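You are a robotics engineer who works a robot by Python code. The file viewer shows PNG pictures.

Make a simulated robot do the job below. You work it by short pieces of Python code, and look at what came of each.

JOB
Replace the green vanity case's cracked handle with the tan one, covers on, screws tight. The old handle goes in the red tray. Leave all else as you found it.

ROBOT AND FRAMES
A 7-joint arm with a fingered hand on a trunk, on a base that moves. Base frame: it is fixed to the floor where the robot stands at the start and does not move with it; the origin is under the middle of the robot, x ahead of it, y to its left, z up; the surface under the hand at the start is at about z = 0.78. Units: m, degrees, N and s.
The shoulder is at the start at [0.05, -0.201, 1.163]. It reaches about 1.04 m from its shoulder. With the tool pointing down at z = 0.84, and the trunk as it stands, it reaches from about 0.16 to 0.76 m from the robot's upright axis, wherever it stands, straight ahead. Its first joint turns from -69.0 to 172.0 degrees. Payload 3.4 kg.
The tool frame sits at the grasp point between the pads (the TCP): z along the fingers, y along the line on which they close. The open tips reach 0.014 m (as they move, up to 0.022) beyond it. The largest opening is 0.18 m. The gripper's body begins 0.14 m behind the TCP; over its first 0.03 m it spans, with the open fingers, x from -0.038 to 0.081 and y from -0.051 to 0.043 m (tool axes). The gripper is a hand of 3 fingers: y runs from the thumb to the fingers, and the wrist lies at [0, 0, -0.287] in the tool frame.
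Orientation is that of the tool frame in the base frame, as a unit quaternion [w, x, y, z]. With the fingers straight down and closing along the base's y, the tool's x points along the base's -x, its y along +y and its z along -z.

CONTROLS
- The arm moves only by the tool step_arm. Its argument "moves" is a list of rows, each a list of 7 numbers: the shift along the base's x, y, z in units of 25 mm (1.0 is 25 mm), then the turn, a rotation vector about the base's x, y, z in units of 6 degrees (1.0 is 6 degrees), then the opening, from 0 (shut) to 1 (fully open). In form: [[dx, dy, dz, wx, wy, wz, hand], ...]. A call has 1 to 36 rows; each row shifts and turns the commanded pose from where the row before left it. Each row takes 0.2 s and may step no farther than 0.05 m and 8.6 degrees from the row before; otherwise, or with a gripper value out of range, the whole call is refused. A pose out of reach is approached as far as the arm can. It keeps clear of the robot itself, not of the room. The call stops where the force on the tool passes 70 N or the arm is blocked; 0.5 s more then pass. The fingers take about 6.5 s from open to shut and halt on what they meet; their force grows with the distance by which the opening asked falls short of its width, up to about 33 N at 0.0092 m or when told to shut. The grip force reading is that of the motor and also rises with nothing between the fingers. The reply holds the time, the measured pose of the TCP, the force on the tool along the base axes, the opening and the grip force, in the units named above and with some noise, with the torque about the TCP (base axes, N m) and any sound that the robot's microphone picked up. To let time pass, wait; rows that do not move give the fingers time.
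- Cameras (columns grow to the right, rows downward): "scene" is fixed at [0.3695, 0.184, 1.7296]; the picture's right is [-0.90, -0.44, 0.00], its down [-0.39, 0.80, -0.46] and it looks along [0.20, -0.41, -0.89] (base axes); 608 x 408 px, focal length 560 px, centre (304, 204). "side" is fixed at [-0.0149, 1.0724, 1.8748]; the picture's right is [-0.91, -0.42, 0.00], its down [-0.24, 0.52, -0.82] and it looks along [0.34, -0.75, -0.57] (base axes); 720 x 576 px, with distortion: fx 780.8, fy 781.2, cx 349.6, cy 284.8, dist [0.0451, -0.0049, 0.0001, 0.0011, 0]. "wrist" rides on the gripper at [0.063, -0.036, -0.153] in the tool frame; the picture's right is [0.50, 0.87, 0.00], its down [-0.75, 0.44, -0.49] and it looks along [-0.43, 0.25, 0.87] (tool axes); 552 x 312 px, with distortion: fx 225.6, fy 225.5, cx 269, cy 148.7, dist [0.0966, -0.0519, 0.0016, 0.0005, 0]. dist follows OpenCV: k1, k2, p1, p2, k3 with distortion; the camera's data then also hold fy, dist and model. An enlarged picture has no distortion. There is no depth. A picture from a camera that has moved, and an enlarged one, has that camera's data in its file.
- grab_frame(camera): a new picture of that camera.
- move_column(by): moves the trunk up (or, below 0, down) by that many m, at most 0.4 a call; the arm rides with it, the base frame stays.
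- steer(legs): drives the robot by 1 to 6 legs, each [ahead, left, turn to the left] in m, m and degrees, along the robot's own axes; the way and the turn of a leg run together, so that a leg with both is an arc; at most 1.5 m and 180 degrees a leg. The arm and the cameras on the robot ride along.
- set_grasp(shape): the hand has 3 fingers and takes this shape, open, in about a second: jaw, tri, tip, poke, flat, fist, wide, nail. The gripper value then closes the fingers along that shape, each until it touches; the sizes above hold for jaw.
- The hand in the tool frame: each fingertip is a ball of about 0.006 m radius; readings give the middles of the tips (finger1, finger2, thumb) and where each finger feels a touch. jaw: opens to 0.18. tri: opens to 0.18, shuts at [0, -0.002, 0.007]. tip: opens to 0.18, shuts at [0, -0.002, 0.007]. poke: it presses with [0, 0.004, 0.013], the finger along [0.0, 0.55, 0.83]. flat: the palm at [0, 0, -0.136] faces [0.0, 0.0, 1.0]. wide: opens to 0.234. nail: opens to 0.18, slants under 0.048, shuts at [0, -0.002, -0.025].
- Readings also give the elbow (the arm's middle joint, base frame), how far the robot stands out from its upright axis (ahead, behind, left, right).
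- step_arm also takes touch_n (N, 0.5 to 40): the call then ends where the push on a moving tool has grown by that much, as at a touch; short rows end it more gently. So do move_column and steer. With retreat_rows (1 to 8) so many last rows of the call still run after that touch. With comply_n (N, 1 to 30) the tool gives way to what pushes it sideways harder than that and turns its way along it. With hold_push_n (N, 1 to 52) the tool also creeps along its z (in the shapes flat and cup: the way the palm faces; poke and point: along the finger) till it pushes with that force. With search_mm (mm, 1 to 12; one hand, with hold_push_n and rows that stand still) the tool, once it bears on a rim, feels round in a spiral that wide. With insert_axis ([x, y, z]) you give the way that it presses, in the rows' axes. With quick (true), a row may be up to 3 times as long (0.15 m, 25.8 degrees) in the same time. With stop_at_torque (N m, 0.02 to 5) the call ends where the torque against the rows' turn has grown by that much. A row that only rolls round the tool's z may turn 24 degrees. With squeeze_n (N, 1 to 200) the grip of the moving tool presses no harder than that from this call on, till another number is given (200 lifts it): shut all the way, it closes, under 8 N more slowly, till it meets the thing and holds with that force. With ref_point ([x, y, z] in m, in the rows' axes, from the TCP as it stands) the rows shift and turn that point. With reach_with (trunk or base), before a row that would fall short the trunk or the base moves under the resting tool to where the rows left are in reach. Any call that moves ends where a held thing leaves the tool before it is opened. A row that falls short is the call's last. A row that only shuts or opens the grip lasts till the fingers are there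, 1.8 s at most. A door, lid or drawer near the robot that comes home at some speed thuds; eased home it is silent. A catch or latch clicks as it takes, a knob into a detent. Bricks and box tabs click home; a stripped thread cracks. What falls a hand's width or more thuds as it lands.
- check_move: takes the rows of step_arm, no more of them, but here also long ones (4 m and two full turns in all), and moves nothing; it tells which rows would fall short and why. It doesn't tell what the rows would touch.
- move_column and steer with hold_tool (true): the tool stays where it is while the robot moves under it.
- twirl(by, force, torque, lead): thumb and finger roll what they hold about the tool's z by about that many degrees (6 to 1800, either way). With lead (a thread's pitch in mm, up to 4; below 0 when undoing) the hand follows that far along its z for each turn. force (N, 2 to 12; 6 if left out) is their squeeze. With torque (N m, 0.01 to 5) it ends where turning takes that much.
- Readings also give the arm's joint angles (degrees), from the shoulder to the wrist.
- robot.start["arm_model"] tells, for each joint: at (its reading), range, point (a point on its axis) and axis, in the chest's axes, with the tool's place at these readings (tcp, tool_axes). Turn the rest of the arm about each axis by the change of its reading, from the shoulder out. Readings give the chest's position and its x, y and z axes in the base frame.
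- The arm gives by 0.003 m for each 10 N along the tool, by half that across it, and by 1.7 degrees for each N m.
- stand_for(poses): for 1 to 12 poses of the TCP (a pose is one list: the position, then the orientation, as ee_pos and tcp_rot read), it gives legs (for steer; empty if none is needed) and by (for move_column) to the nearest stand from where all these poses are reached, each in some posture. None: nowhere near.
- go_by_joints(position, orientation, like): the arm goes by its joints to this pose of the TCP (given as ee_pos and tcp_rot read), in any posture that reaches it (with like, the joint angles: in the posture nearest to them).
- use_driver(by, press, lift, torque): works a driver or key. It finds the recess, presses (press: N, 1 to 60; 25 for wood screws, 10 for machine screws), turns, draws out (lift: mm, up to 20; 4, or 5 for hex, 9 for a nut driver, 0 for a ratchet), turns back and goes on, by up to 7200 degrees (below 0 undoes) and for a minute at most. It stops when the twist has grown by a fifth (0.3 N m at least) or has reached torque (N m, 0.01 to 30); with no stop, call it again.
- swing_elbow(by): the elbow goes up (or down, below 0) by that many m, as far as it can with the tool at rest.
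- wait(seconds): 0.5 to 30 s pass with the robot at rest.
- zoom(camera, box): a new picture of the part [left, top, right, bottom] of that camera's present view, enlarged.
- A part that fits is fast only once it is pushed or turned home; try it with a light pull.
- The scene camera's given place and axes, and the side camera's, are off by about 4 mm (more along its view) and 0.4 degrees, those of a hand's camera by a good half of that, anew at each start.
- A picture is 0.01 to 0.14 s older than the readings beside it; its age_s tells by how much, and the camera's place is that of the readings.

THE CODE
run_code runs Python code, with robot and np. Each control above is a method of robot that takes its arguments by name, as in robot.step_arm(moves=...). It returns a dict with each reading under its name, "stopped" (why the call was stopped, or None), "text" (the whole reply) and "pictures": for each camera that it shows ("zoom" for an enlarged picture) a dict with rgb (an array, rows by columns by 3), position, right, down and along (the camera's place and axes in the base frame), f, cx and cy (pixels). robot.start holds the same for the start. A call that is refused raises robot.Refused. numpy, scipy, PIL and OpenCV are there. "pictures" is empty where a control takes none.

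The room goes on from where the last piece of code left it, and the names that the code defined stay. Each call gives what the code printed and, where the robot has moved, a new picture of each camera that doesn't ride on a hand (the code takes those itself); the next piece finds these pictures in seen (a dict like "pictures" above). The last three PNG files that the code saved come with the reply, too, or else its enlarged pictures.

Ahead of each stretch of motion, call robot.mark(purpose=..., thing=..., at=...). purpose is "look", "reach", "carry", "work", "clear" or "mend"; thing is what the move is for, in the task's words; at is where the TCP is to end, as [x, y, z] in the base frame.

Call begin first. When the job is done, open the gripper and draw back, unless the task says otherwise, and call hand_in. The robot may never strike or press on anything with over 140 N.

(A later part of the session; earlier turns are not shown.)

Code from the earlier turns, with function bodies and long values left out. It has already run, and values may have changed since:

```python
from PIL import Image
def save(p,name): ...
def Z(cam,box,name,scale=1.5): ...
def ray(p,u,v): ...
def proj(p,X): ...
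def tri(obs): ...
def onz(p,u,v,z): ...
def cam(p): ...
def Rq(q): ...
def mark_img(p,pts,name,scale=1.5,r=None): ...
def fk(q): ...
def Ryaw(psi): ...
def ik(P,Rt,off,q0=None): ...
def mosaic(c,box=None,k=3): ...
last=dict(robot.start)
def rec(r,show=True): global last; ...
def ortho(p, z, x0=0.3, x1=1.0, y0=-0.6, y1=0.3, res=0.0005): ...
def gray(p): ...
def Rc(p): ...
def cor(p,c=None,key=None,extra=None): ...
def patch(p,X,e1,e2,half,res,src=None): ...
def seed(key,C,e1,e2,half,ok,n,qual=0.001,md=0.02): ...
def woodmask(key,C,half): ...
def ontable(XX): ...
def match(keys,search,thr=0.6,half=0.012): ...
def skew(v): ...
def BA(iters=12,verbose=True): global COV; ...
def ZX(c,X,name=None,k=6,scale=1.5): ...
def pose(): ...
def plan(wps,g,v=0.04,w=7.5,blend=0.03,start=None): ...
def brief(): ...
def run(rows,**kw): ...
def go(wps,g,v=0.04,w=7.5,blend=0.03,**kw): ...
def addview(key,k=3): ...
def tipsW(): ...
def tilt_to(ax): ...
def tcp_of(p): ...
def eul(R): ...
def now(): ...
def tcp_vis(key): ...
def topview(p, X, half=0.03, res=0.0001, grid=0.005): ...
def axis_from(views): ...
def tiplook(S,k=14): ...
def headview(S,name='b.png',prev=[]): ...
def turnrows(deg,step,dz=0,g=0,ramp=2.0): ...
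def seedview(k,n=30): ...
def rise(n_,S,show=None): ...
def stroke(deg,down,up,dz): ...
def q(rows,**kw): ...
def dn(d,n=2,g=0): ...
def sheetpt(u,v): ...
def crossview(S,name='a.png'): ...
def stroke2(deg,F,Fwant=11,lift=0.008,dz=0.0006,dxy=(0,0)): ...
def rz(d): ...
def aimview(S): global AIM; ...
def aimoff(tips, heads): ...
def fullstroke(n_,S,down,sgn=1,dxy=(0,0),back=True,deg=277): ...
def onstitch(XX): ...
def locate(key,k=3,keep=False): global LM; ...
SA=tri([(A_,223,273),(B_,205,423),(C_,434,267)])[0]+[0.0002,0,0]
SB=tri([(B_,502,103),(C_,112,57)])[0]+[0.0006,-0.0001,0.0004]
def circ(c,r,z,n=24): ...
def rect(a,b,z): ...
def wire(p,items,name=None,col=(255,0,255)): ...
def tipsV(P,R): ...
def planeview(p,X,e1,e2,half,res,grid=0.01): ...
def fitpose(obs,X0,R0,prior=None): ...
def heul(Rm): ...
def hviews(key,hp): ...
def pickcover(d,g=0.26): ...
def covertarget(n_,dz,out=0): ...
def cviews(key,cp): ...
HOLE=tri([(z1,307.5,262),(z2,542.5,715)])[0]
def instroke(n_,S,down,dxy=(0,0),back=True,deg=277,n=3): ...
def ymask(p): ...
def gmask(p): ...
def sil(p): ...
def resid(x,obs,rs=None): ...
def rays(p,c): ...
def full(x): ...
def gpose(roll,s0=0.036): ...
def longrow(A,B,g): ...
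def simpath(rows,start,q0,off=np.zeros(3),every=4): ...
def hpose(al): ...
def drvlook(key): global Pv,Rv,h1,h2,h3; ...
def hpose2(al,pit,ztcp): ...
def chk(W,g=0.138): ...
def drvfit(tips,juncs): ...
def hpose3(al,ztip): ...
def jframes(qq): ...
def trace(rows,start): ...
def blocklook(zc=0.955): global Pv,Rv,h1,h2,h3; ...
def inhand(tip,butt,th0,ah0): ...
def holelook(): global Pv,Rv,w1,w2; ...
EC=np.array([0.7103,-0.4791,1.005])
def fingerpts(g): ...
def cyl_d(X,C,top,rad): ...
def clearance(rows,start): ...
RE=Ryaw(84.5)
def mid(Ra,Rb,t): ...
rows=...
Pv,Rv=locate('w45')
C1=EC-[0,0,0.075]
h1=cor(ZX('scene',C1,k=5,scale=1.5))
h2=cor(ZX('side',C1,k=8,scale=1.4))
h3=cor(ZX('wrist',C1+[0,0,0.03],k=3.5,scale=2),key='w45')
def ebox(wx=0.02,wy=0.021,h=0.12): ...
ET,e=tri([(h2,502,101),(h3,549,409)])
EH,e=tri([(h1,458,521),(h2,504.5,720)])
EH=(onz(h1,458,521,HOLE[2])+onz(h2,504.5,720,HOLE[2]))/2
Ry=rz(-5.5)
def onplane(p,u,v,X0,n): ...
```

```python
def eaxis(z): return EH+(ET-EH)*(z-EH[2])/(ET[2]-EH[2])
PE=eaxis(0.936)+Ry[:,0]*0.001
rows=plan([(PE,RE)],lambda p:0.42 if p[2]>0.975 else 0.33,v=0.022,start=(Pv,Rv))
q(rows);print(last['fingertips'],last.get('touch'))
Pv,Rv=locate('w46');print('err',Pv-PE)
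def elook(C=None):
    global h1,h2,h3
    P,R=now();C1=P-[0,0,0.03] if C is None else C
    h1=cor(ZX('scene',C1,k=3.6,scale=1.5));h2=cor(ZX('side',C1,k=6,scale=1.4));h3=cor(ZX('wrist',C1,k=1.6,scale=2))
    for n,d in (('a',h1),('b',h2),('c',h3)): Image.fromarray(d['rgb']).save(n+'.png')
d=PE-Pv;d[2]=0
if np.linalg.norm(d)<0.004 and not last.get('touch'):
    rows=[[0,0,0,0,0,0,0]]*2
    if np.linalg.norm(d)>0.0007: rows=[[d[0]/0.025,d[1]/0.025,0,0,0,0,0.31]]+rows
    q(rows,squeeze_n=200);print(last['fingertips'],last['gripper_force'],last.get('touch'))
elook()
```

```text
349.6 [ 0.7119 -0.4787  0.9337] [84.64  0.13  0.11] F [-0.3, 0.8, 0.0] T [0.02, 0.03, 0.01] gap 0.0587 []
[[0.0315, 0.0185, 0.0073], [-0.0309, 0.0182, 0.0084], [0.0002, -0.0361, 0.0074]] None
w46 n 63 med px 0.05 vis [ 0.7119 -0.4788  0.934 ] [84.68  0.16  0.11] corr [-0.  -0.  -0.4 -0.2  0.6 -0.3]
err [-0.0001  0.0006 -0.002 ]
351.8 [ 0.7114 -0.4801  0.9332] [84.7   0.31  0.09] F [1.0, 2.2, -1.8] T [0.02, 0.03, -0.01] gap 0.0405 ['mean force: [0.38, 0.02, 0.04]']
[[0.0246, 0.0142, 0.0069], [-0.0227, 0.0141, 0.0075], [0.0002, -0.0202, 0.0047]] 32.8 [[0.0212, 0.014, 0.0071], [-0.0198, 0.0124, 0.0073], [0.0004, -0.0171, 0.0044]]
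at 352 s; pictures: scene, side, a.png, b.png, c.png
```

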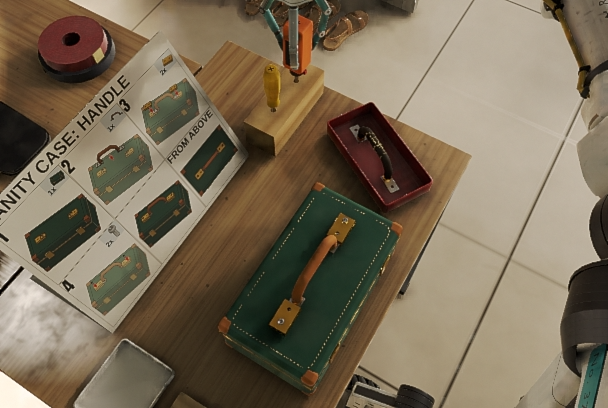

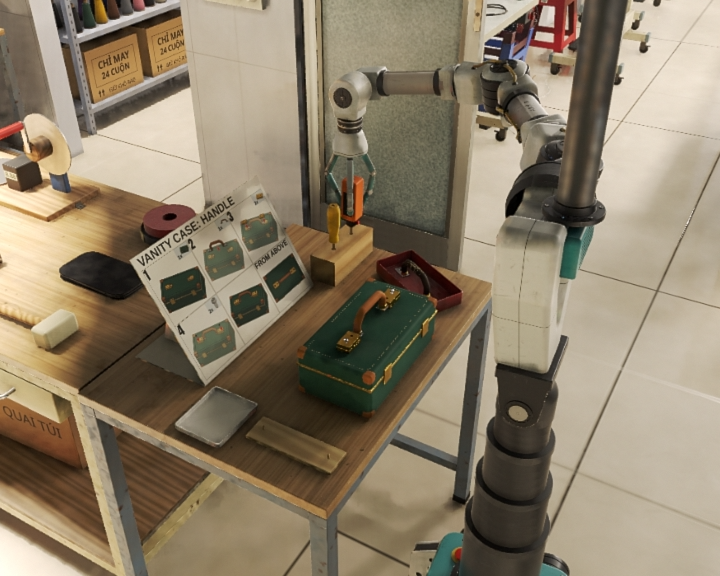

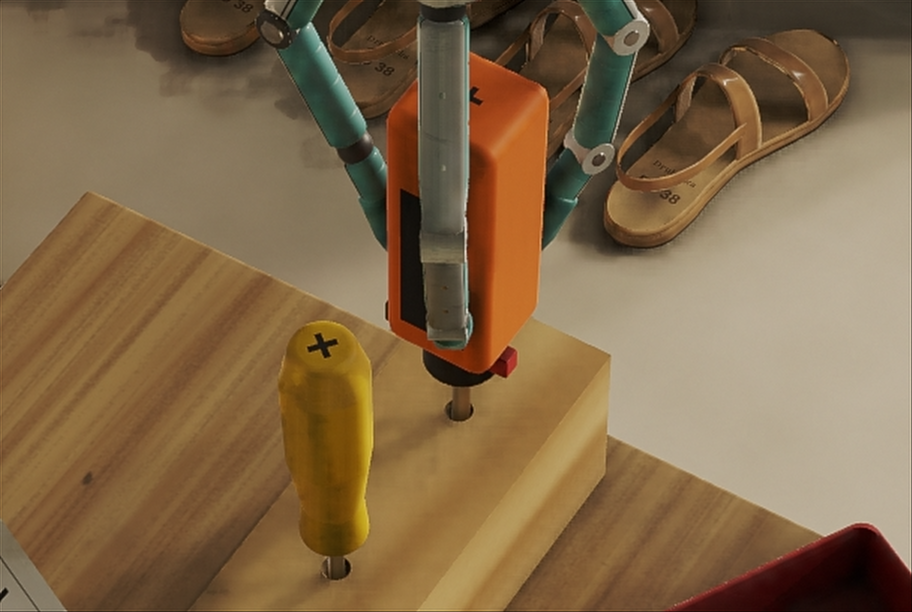

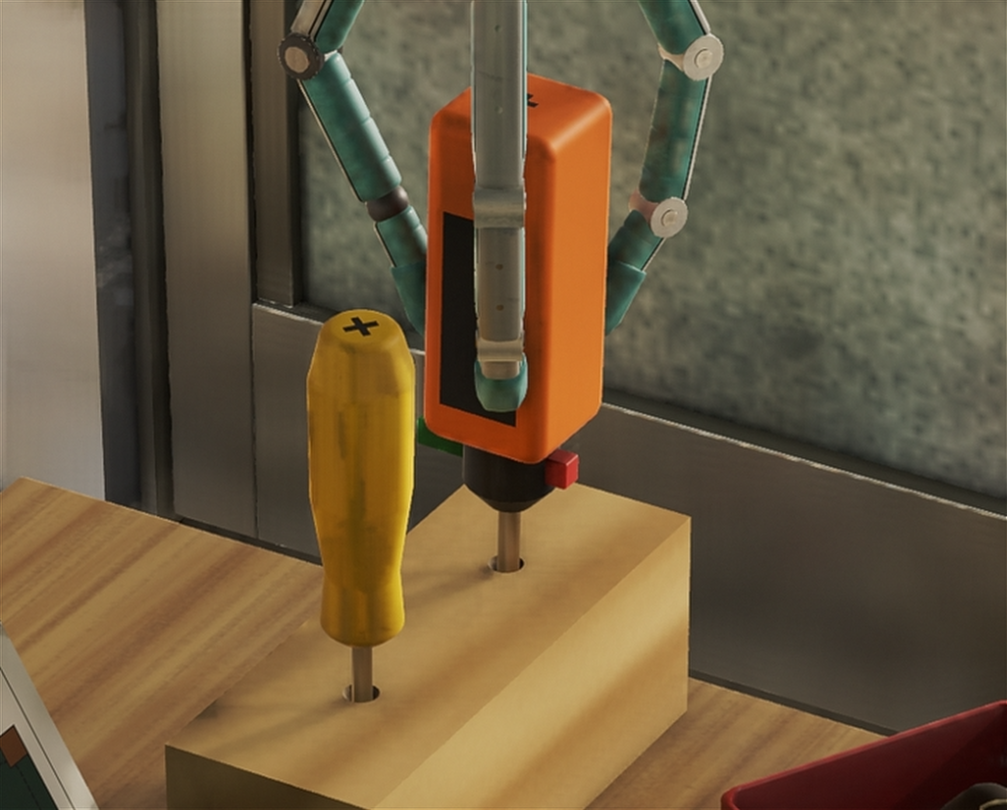

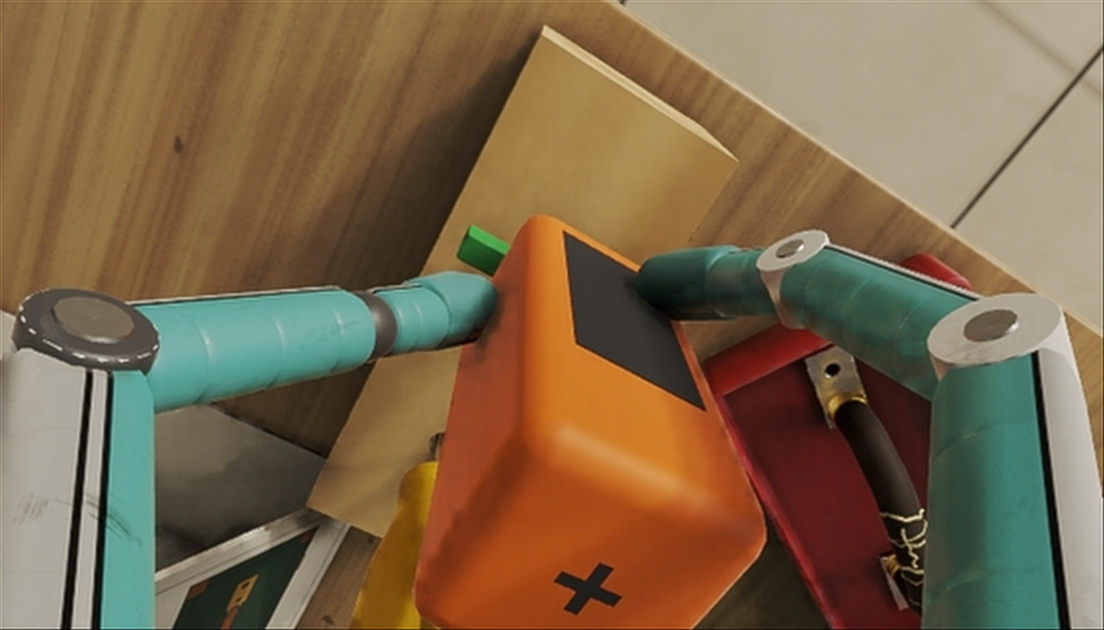

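```python
EGRIP=now()
robot.mark(purpose="carry",thing="electric screwdriver to the right screw",at=[float(SB[0]),float(SB[1]),1.06])
P0,R0=now();q(plan([(P0+[0,0,0.08],None)],0,v=0.02,start=(P0,R0)));print(last['fingertips'],last['gripper_force'],last.get('touch'))
elook(now()[0]-[0,0,0.05])
```

```text
354.1 [ 0.709  -0.4782  1.0158] [84.57  0.14  0.15] F [0.3, 0.5, -3.0] T [0.02, -0.04, 0.01] gap 0.0404 []
[[0.0248, 0.0146, 0.0076], [-0.0224, 0.0139, 0.0073], [0.0001, -0.0188, 0.0052]] 33.1 [[0.0214, 0.0145, 0.0073], [-0.0194, 0.0141, 0.0071], [0.0001, -0.0152, 0.0051]]
at 354 s; pictures: scene, side, a.png, b.png, c.png
```

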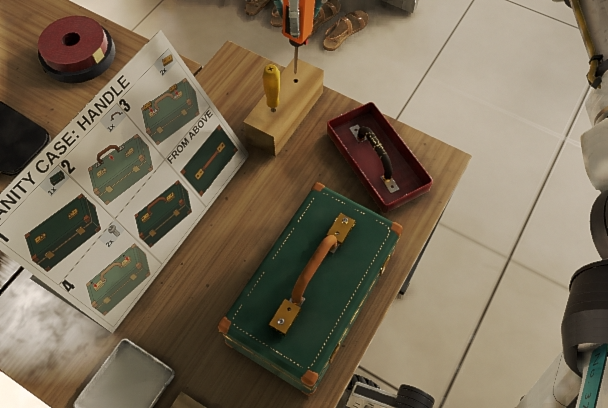

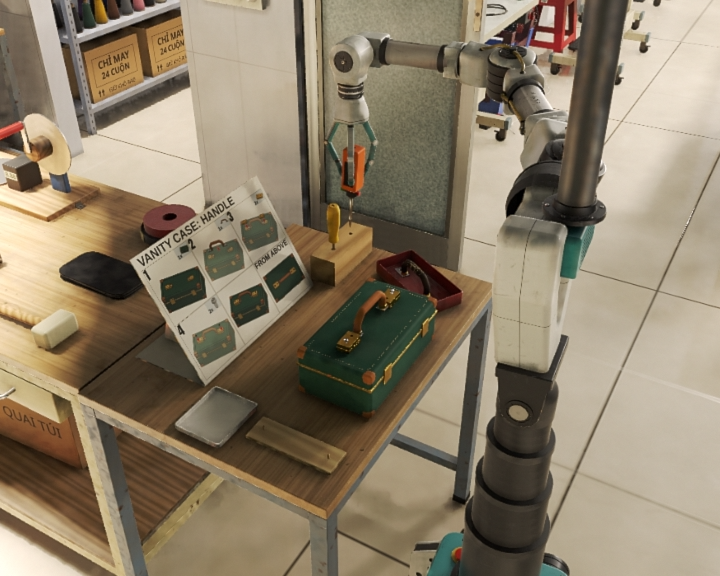

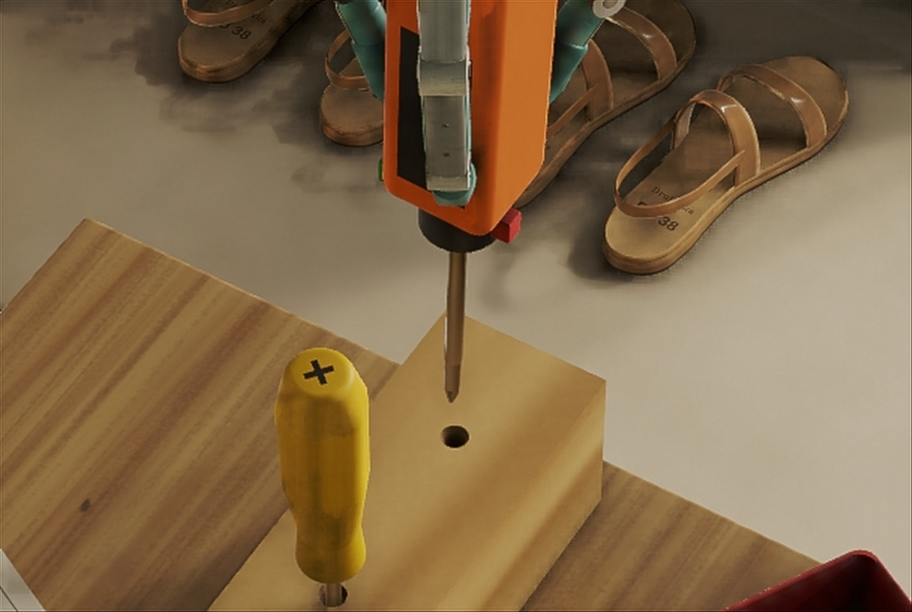

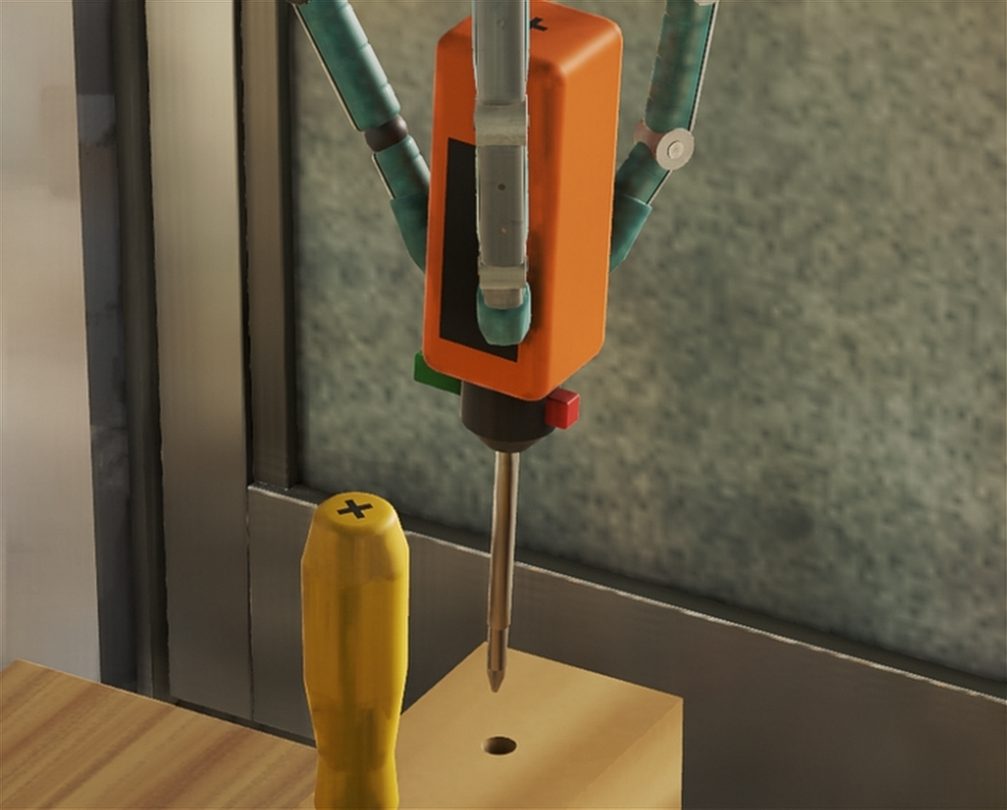

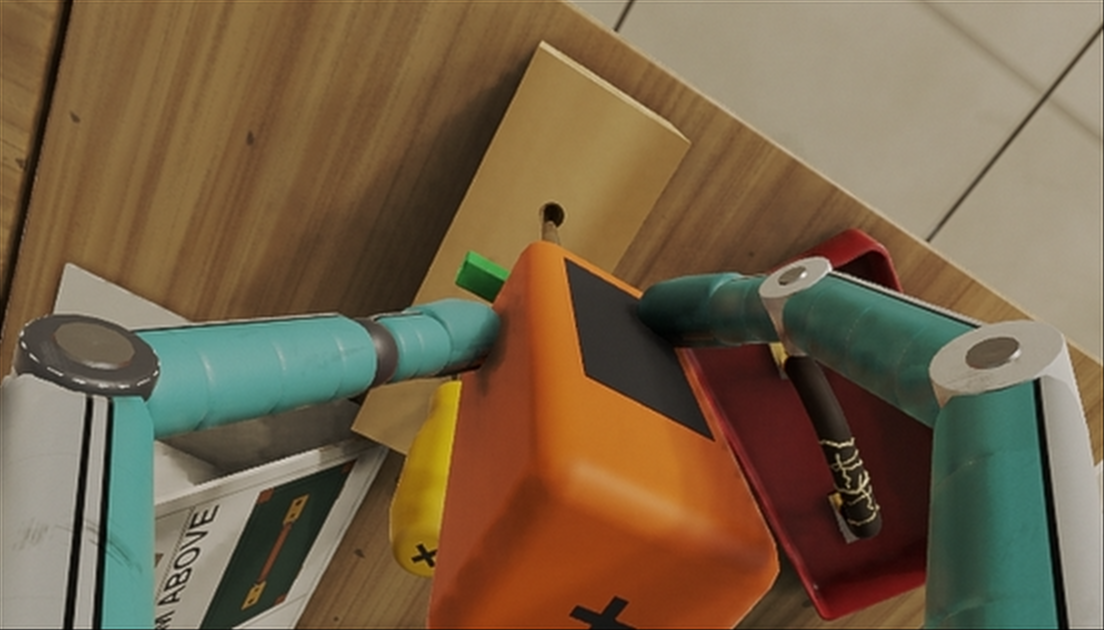

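```python
Pv,Rv=locate('w47');h3c=cor(ZX('wrist',now()[0]-[0,0,0.05],k=1.6,scale=2),key='w47')
T_,e=tri([(h1,451,402),(h2,495,692),(h3c,548,207)]);print(T_,e)
B_,e=tri([(h2,531,24),(h3c,605,617)]);print(B_,e)
EL=np.linalg.norm(T_-B_);et=Rv.T@(T_-Pv);ea=Rv.T@(T_-B_)/EL;print(EL,et,ea,Rv.T@(B_-Pv))
w1=cor(ZX('wrist',T_,k=8,scale=2),key='w47');w2=cor(ZX('wrist',B_,k=3,scale=2),key='w47')
mark_img(w1,[T_],'a.png',scale=1);mark_img(w2,[B_],'b.png',scale=1)
```

```text
w47 n 94 med px 0.05 vis [ 0.7103 -0.4789  1.0155] [84.69  0.11  0.11] corr [-1.2 -1.1 -0.4  0.7  0.7 -1.5]
[ 0.7149 -0.4835  0.8627] [0.0012 0.001  0.0004]
[ 0.7013 -0.4799  1.0873] [0. 0.]
0.225012407919392 [ 0.0044 -0.0053  0.1528] [ 0.0119 -0.0636  0.9979] [ 0.0017  0.009  -0.0718]
at 354 s; pictures: a.png, b.png
```

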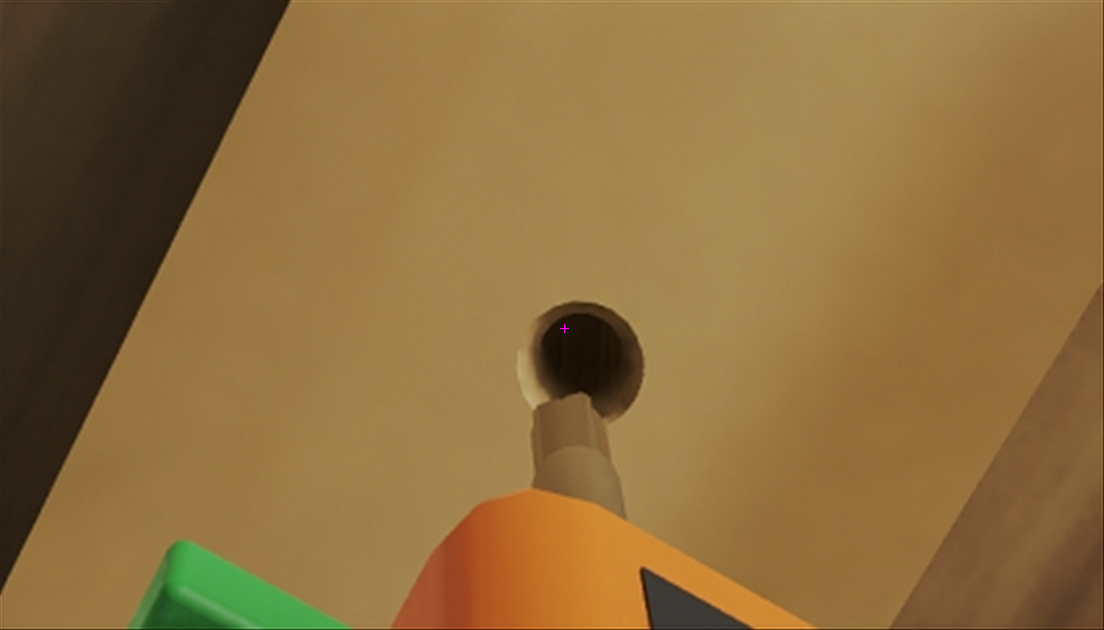

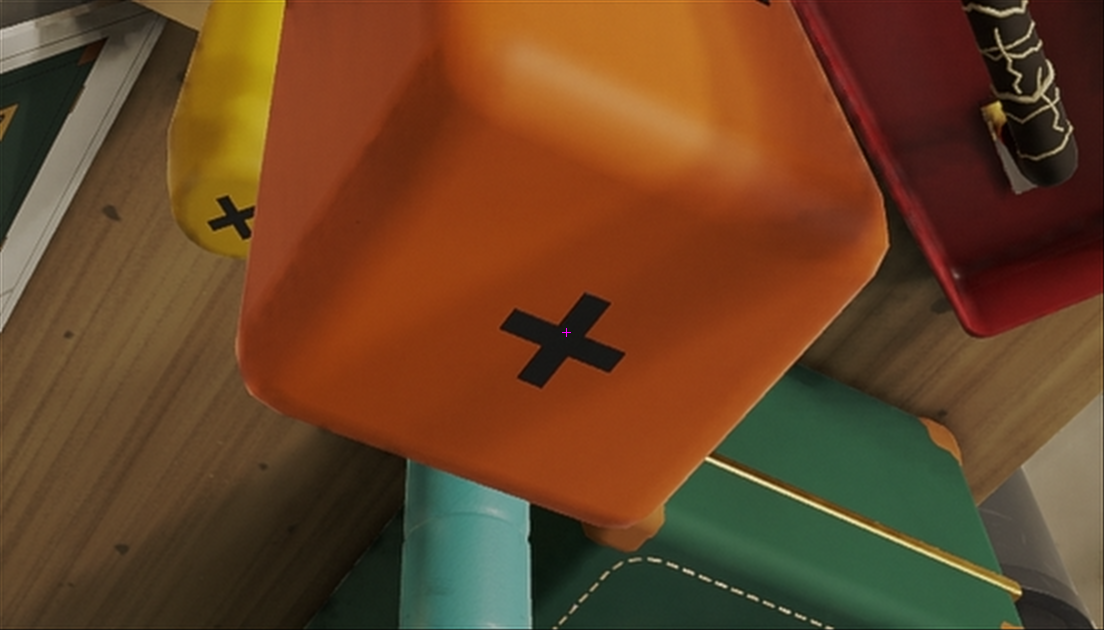

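```python
T_,e=tri([(h1,451,402),(h2,495,692),(w1,566,388)]);print(T_,e)
B_,e=tri([(h2,531,24),(w2,562.5,341)]);print(B_,e)
EL=np.linalg.norm(T_-B_);et=Rv.T@(T_-Pv);ea=Rv.T@(T_-B_)/EL;print(EL,et,ea)
print(rise('A',SA),rise('B',SB))
def eup(psi=84.5):
    R=Ryaw(psi);return tilt_to(-(R@ea)).T@R
R1=eup();P1=SB+[0,0,0.0024+0.012]-R1@et
rows=plan([(Pv+[-0.01,0,0.035],None),(P1+[0.05,-0.07,0.015],R1),(P1,None)],0,v=0.028,blend=0.04,start=(Pv,Rv))
tp=np.array([P+R@et for P,R in trace(rows,(Pv,Rv))]);print(tp.round(3).tolist())
print(min(cyl_d(np.vstack([P+R@(et-ea*s) for s in np.linspace(0,0.2,10)]),HOLE,0.975,0.016) for P,R in trace(rows,(Pv,Rv))))
t=robot.check_move(moves=rows)['text'];print(t[:100])
if t.startswith('every'):
    q(rows);print(last['fingertips'],last['gripper_force'],last.get('touch'),last['joint angles'])
    z1,z2,z3=tiplook(SB+[0,0,0.004])
    Pv,Rv=now();w2=cor(ZX('wrist',Pv+Rv@(et-EL*ea),k=3,scale=1));mark_img(w2,[Pv+Rv@(et-EL*ea)],'b.png',scale=1)
    h2=cor(ZX('side',Pv-[0,0,0.04],k=5,scale=1.4));mark_img(h2,[Pv+Rv@(et-EL*ea),Pv+Rv@et],'c.png',scale=1)
```

```text
[ 0.7131 -0.4799  0.866 ] [0.0002 0.0002 0.0001]
[ 0.7012 -0.4793  1.0876] [0.0001 0.0001]
0.22188271241304924 [ 0.0009 -0.0031  0.1495] [-0.0006 -0.0556  0.9985]
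(0.0031000000000000003, -0.0001, 0.94) (0.0025, 0.0, 0.97)
[[0.71, -0.48, 0.876], [0.703, -0.478, 0.895], [0.687, -0.46, 0.905], [0.67, -0.44, 0.909], [0.653, -0.419, 0.912], [0.636, -0.399, 0.916], [0.619, -0.378, 0.92], [0.602, -0.357, 0.924], [0.585, -0.337, 0.928], [0.568, -0.316, 0.932], [0.551, -0.296, 0.935], [0.534, -0.275, 0.936], [0.519, -0.253, 0.934], [0.504, -0.232, 0.93], [0.492, -0.216, 0.926], [0.486, -0.208, 0.924]]
0.050269240541942484
every row is in reach
fingertips at the last pose, as now bent (base frame): [[0.473, -0.231, 1.068]
357.8 [ 0.4896 -0.2072  1.0742] [84.61  3.23  0.02] F [-0.8, -0.7, -2.9] T [0.0, 0.0, 0.03] gap 0.0393 []
[[0.0248, 0.0146, 0.0076], [-0.0224, 0.0139, 0.0073], [-0.0004, -0.0205, 0.0053]] 33.3 [[0.022, 0.0146, 0.0074], [-0.0203, 0.0143, 0.0069], [-0.0006, -0.0171, 0.0063]] [119.0, 67.8, -106.4, 122.1, -74.1, 94.5, 58.9]
[(408, 608, 3), (579, 720, 3), (315, 552, 3)]
at 358 s; pictures: scene, side, a.png, b.png, c.png
```

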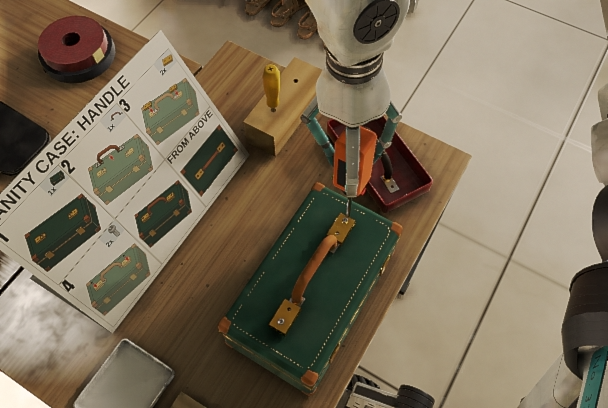

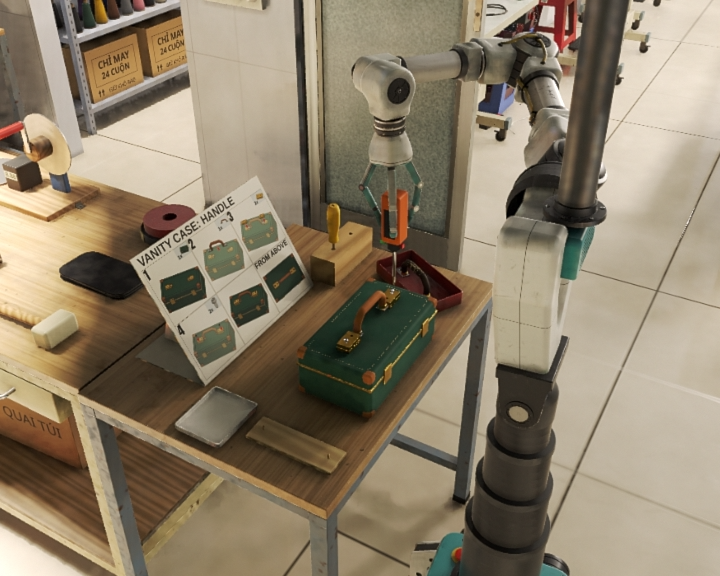

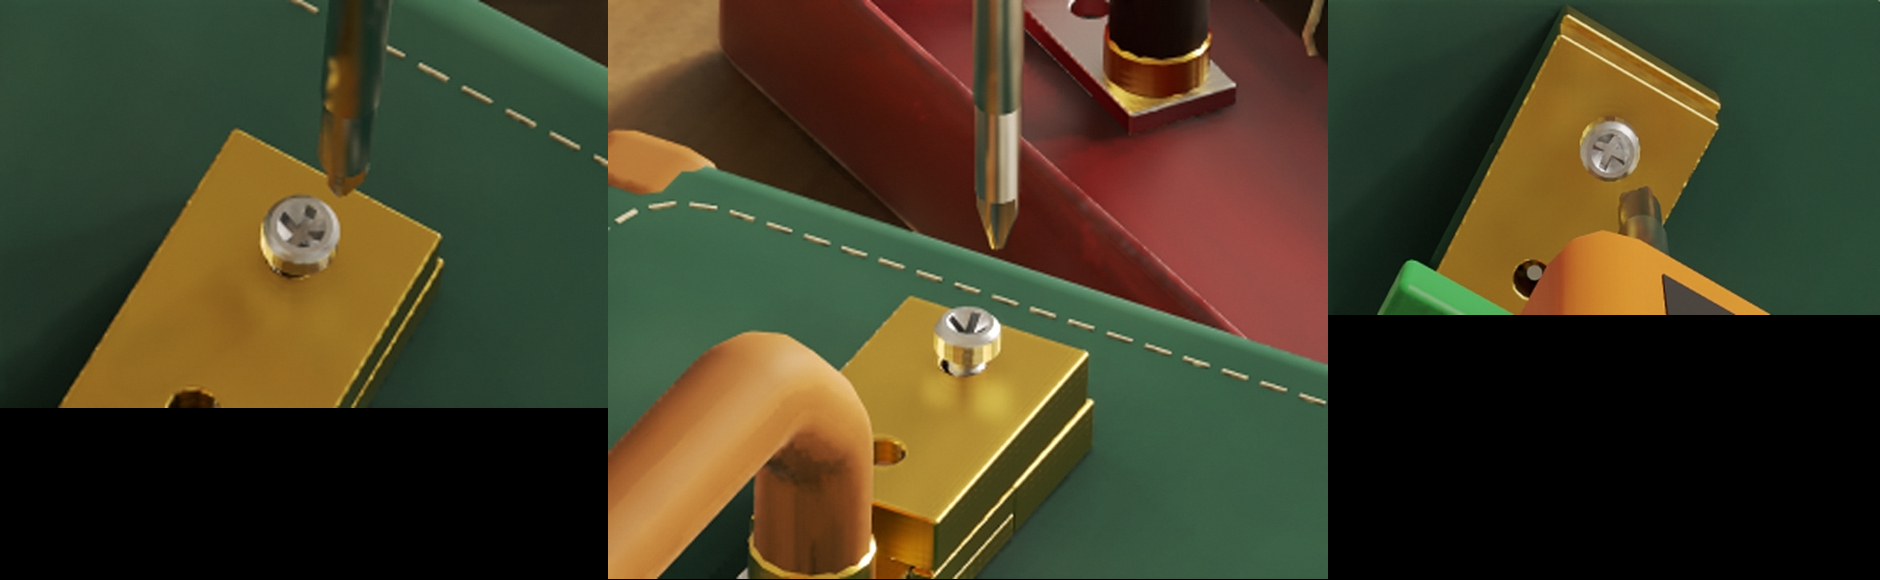

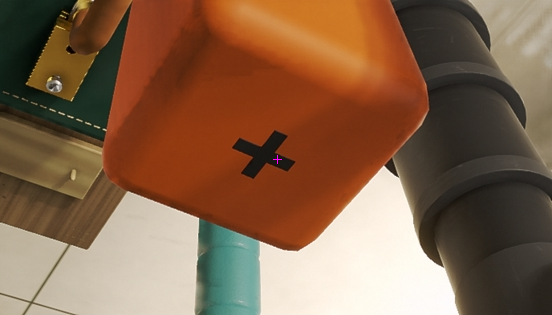

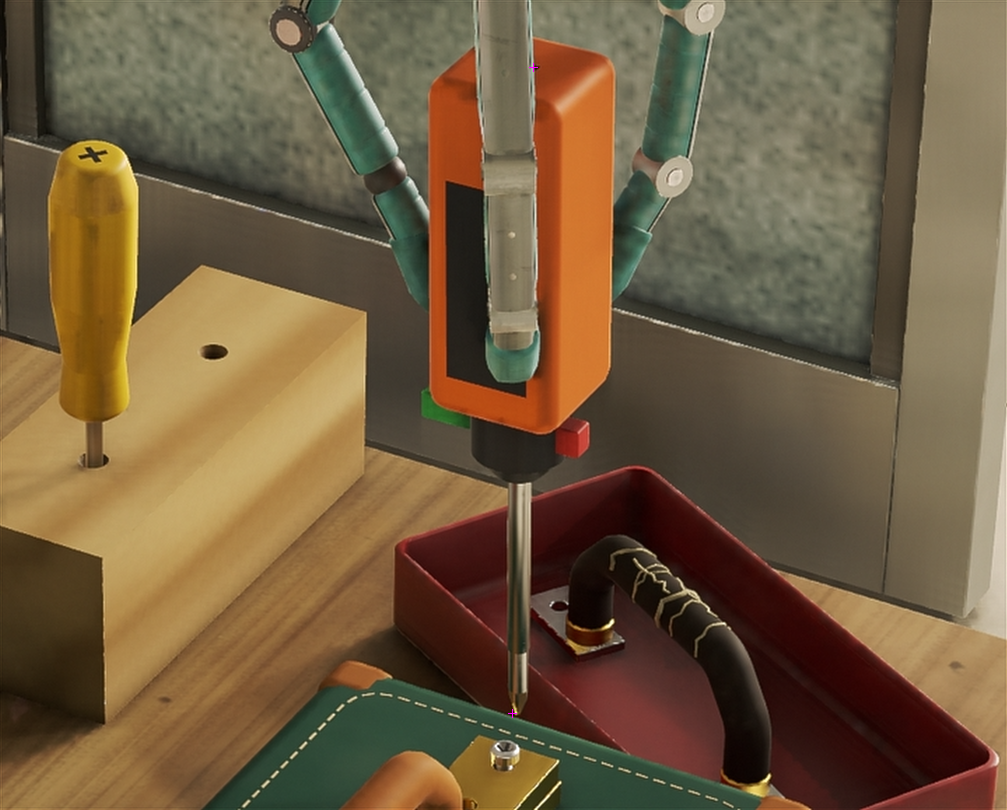

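```python
def offs(tp,hd):
    T_,e=tri([(z,u-o,v) for z,o,(u,v) in zip((z1,z2,z3),(0,608,1328),tp)]);H_,e2=tri([(z,u-o,v) for z,o,(u,v) in zip((z1,z2,z3),(0,608,1328),hd)])
    print('tip',T_,e,'head',H_,e2,'tip-head mm',((T_-H_)*1000).round(1));return T_,H_
T_,H_=offs([(341,193),(997,248),(1637,185)],[(301,226),(968,323),(1611,153)])
def etop(uv,T_):
    o,d=ray(w2,*uv);b=d@(o-T_);t=-b-np.sqrt(b*b-((o-T_)@(o-T_)-EL**2));return o+t*d
B_=etop((263.5,154),T_);print('axis',(T_-B_)/EL)
et=Rv.T@(T_-Pv);ea=Rv.T@(T_-B_)/EL;print(et,ea)
R1=eup();P1=H_+[0,0,0.005]-R1@et
q(plan([(P1,R1)],0,v=0.006,start=(Pv,Rv)));print(last['fingertips'])
z1,z2,z3=tiplook(SB+[0,0,0.002])
```

```text
tip [ 0.4819 -0.2079  0.9254] [0.0006 0.0005 0.0006] head [ 0.4857 -0.2079  0.9122] [0.0004 0.0004 0.0007] tip-head mm [-3.9  0.  13.2]
axis [-0.0244  0.0011 -0.9997]
[ 0.0007 -0.0007  0.1489] [-0.0039 -0.0318  0.9995]
358.9 [ 0.4901 -0.206   1.0674] [84.19  1.76  0.26] F [0.6, 0.3, -3.6] T [0.0, -0.02, 0.0] gap 0.0395 []
[[0.0248, 0.0146, 0.0076], [-0.0224, 0.0139, 0.0073], [0.0001, -0.0198, 0.0056]]
[(408, 608, 3), (579, 720, 3), (315, 552, 3)]
at 359 s; pictures: scene, side, a.png
```

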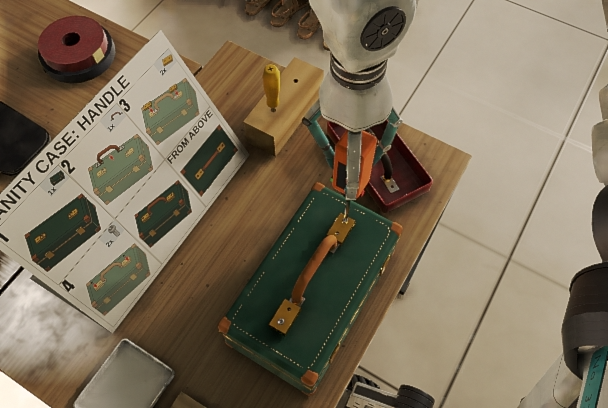

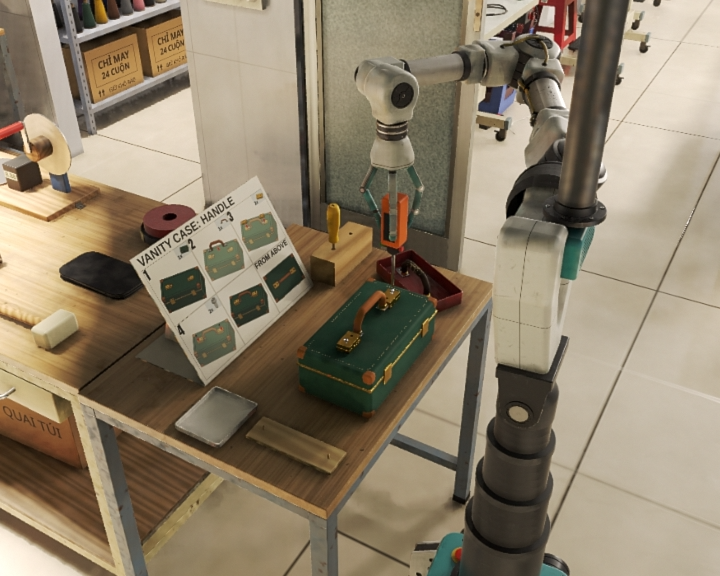

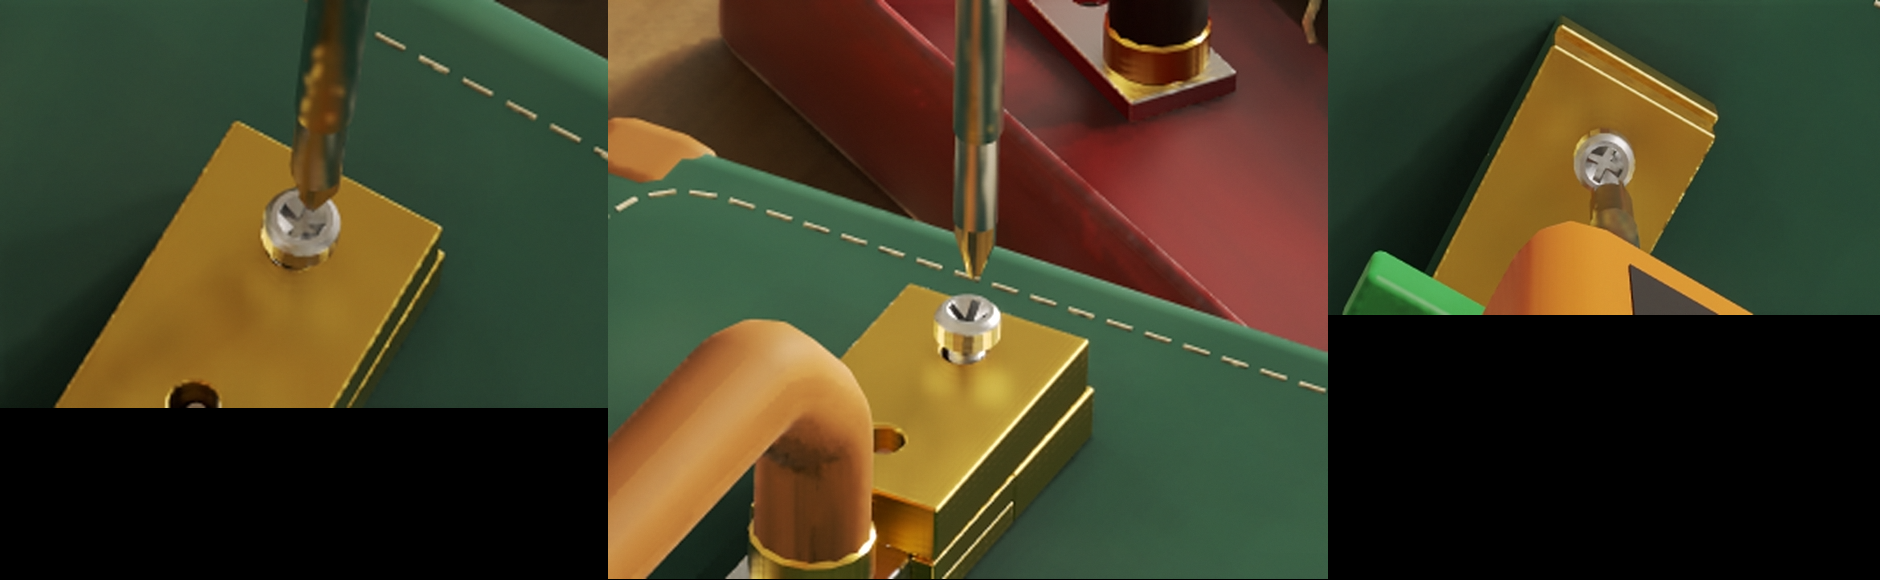

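```python
T_,H_=offs([(312,208),(976,278),(1609,180)],[(302,218),(968,311),(1605,163)])
robot.mark(purpose="work",thing="right screw",at=[0.490,-0.206,1.058])
try:
    r=rec(robot.use_driver(by=1800,press=15,lift=6,torque=0.8))
except robot.Refused as e: print('REFUSED',e)
print(rise('B',SB))
z1,z2,z3=tiplook(SB+[0,0,0.002])
Pv,Rv=now();h2=cor(ZX('side',Pv-[0,0,0.04],k=5,scale=1.4));mark_img(h2,[Pv+Rv@(et-EL*ea),Pv+Rv@et],'c.png',scale=1)
```

```text
tip [ 0.4847 -0.2064  0.9189] [0.0001 0.0002 0.0002] head [ 0.4858 -0.2072  0.9129] [0.0003 0.0002 0.0002] tip-head mm [-1.1  0.8  6. ]
time_s: 425.1
ee_pos: [0.4945, -0.2071, 0.9684]
tcp_rot: [-0.027, -0.669, 0.742, 0.025]
contact_force: [0.6, 0.2, -3.8]
torque: [0.07, 0.0, -0.01]
finger_gap: 0.0209
gripper_force: 32.5
shape: jaw
fingertips: [[0.0013, -0.0315, -0.0103], [0.0146, 0.0307, -0.0015], [-0.0001, -0.0055, 0.0003]]
touch: [[0.0309, -0.005, -0.0312], [0.0161, 0.0291, -0.0034], [0.0033, -0.0074, -0.0071]]
joint angles: [105.1, 67.7, -107.8, 122.4, -85.3, 85.7, 59.4]
elbow: [0.3372, -0.5067, 1.2971]
trunk travel left (down, up): [-0.373, 0.17]
robot x, y, heading: [0.1368, 0.0394, 0.2]
stands out: [0.489, 0.287, 0.259, 0.629]
chest position: [0.1434, 0.0335, 1.2662]
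chest axes: [[0.9996, 0.0027, -0.0274], [-0.0026, 1.0, 0.0053], [0.0275, -0.0052, 0.9996]]
turned: 0.0
stopped: it turns freely and follows no thread
(0.0025, 0.0001, 0.94)
[(408, 608, 3), (579, 720, 3), (315, 552, 3)]
at 425 s; pictures: scene, side, a.png, c.png
```

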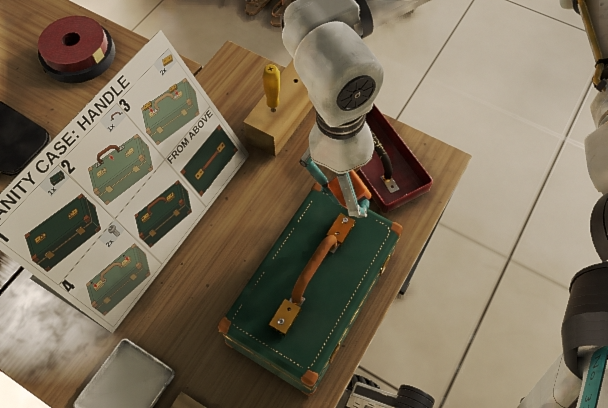

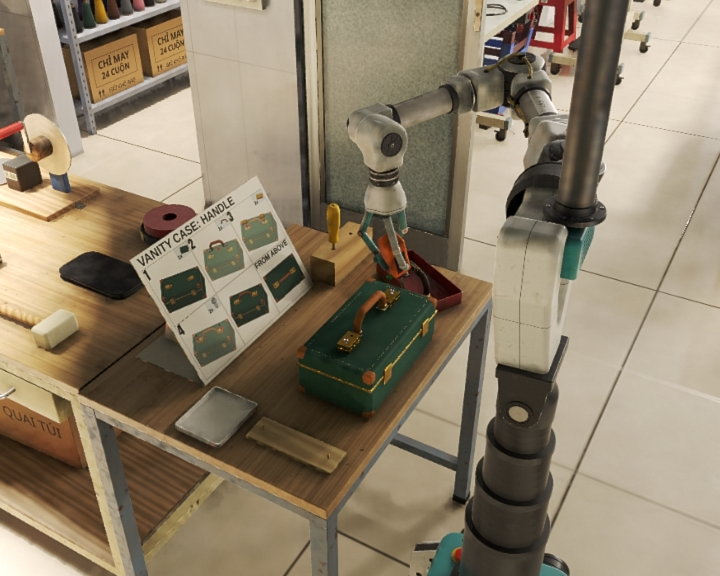

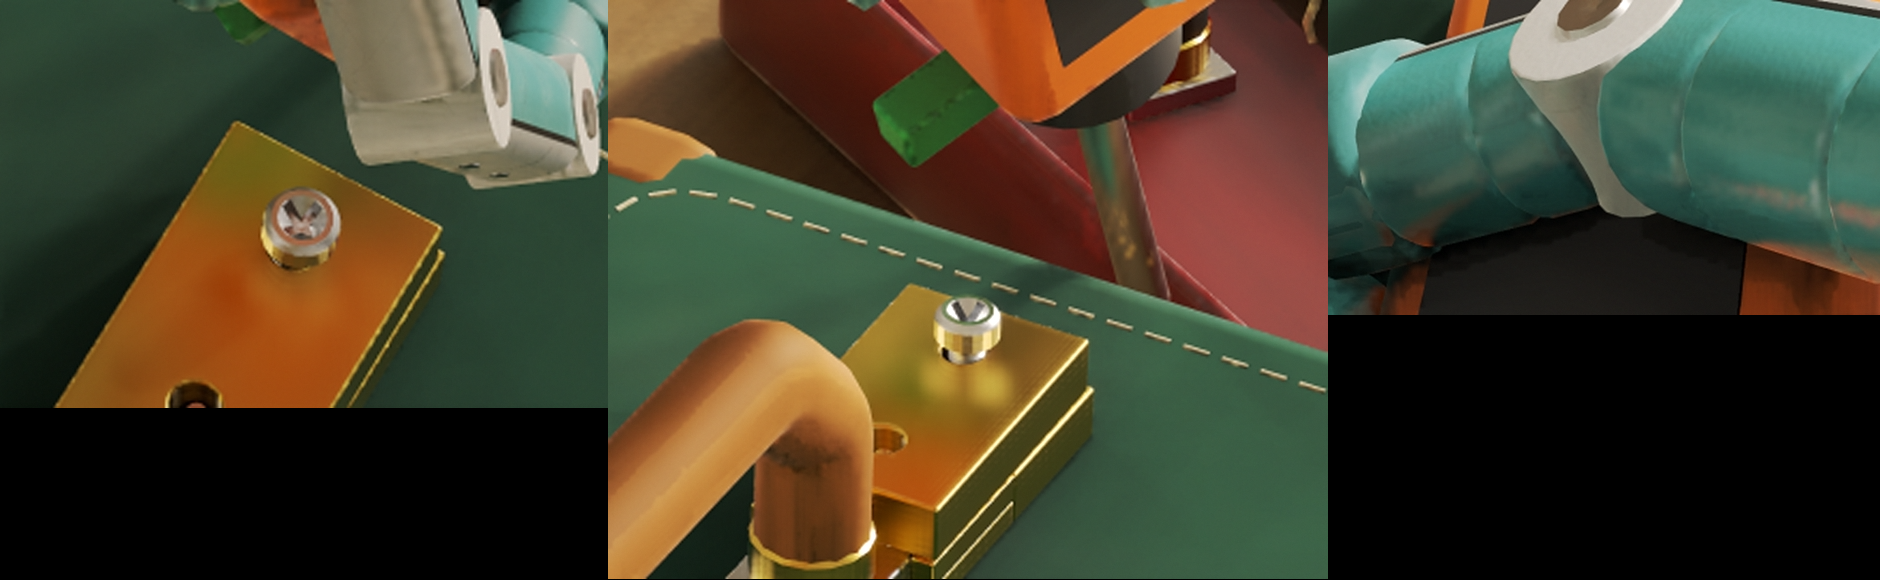

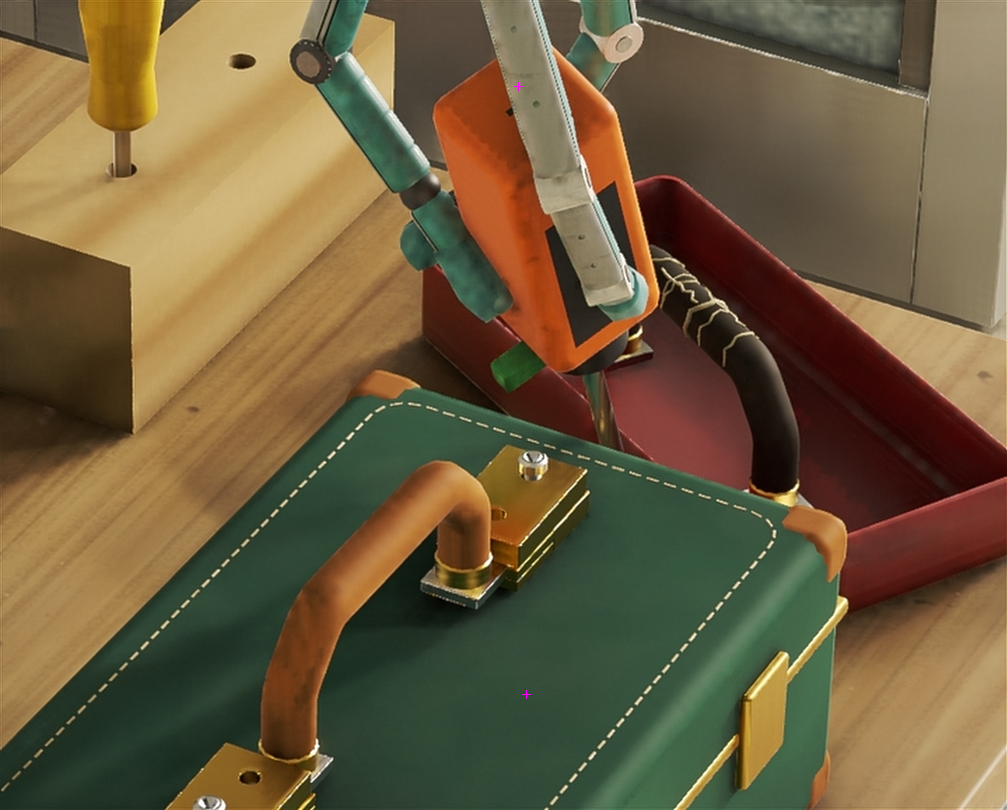

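```python
C1=np.array([0.48,-0.25,0.92])
h1=cor(ZX('scene',C1,k=3.2,scale=1.6));h2=cor(ZX('side',C1+[0,0.02,0.03],k=7,scale=1.4));h3=cor(ZX('wrist',C1,k=1,scale=2))
for n,d in (('a',h1),('b',h2),('c',h3)): Image.fromarray(d['rgb']).save(n+'.png')
print(Pv,eul(Rv))
```

```text
[ 0.4961 -0.2075  0.9687] [84.22  4.18 -0.13]
at 425 s; pictures: a.png, b.png, c.png
```

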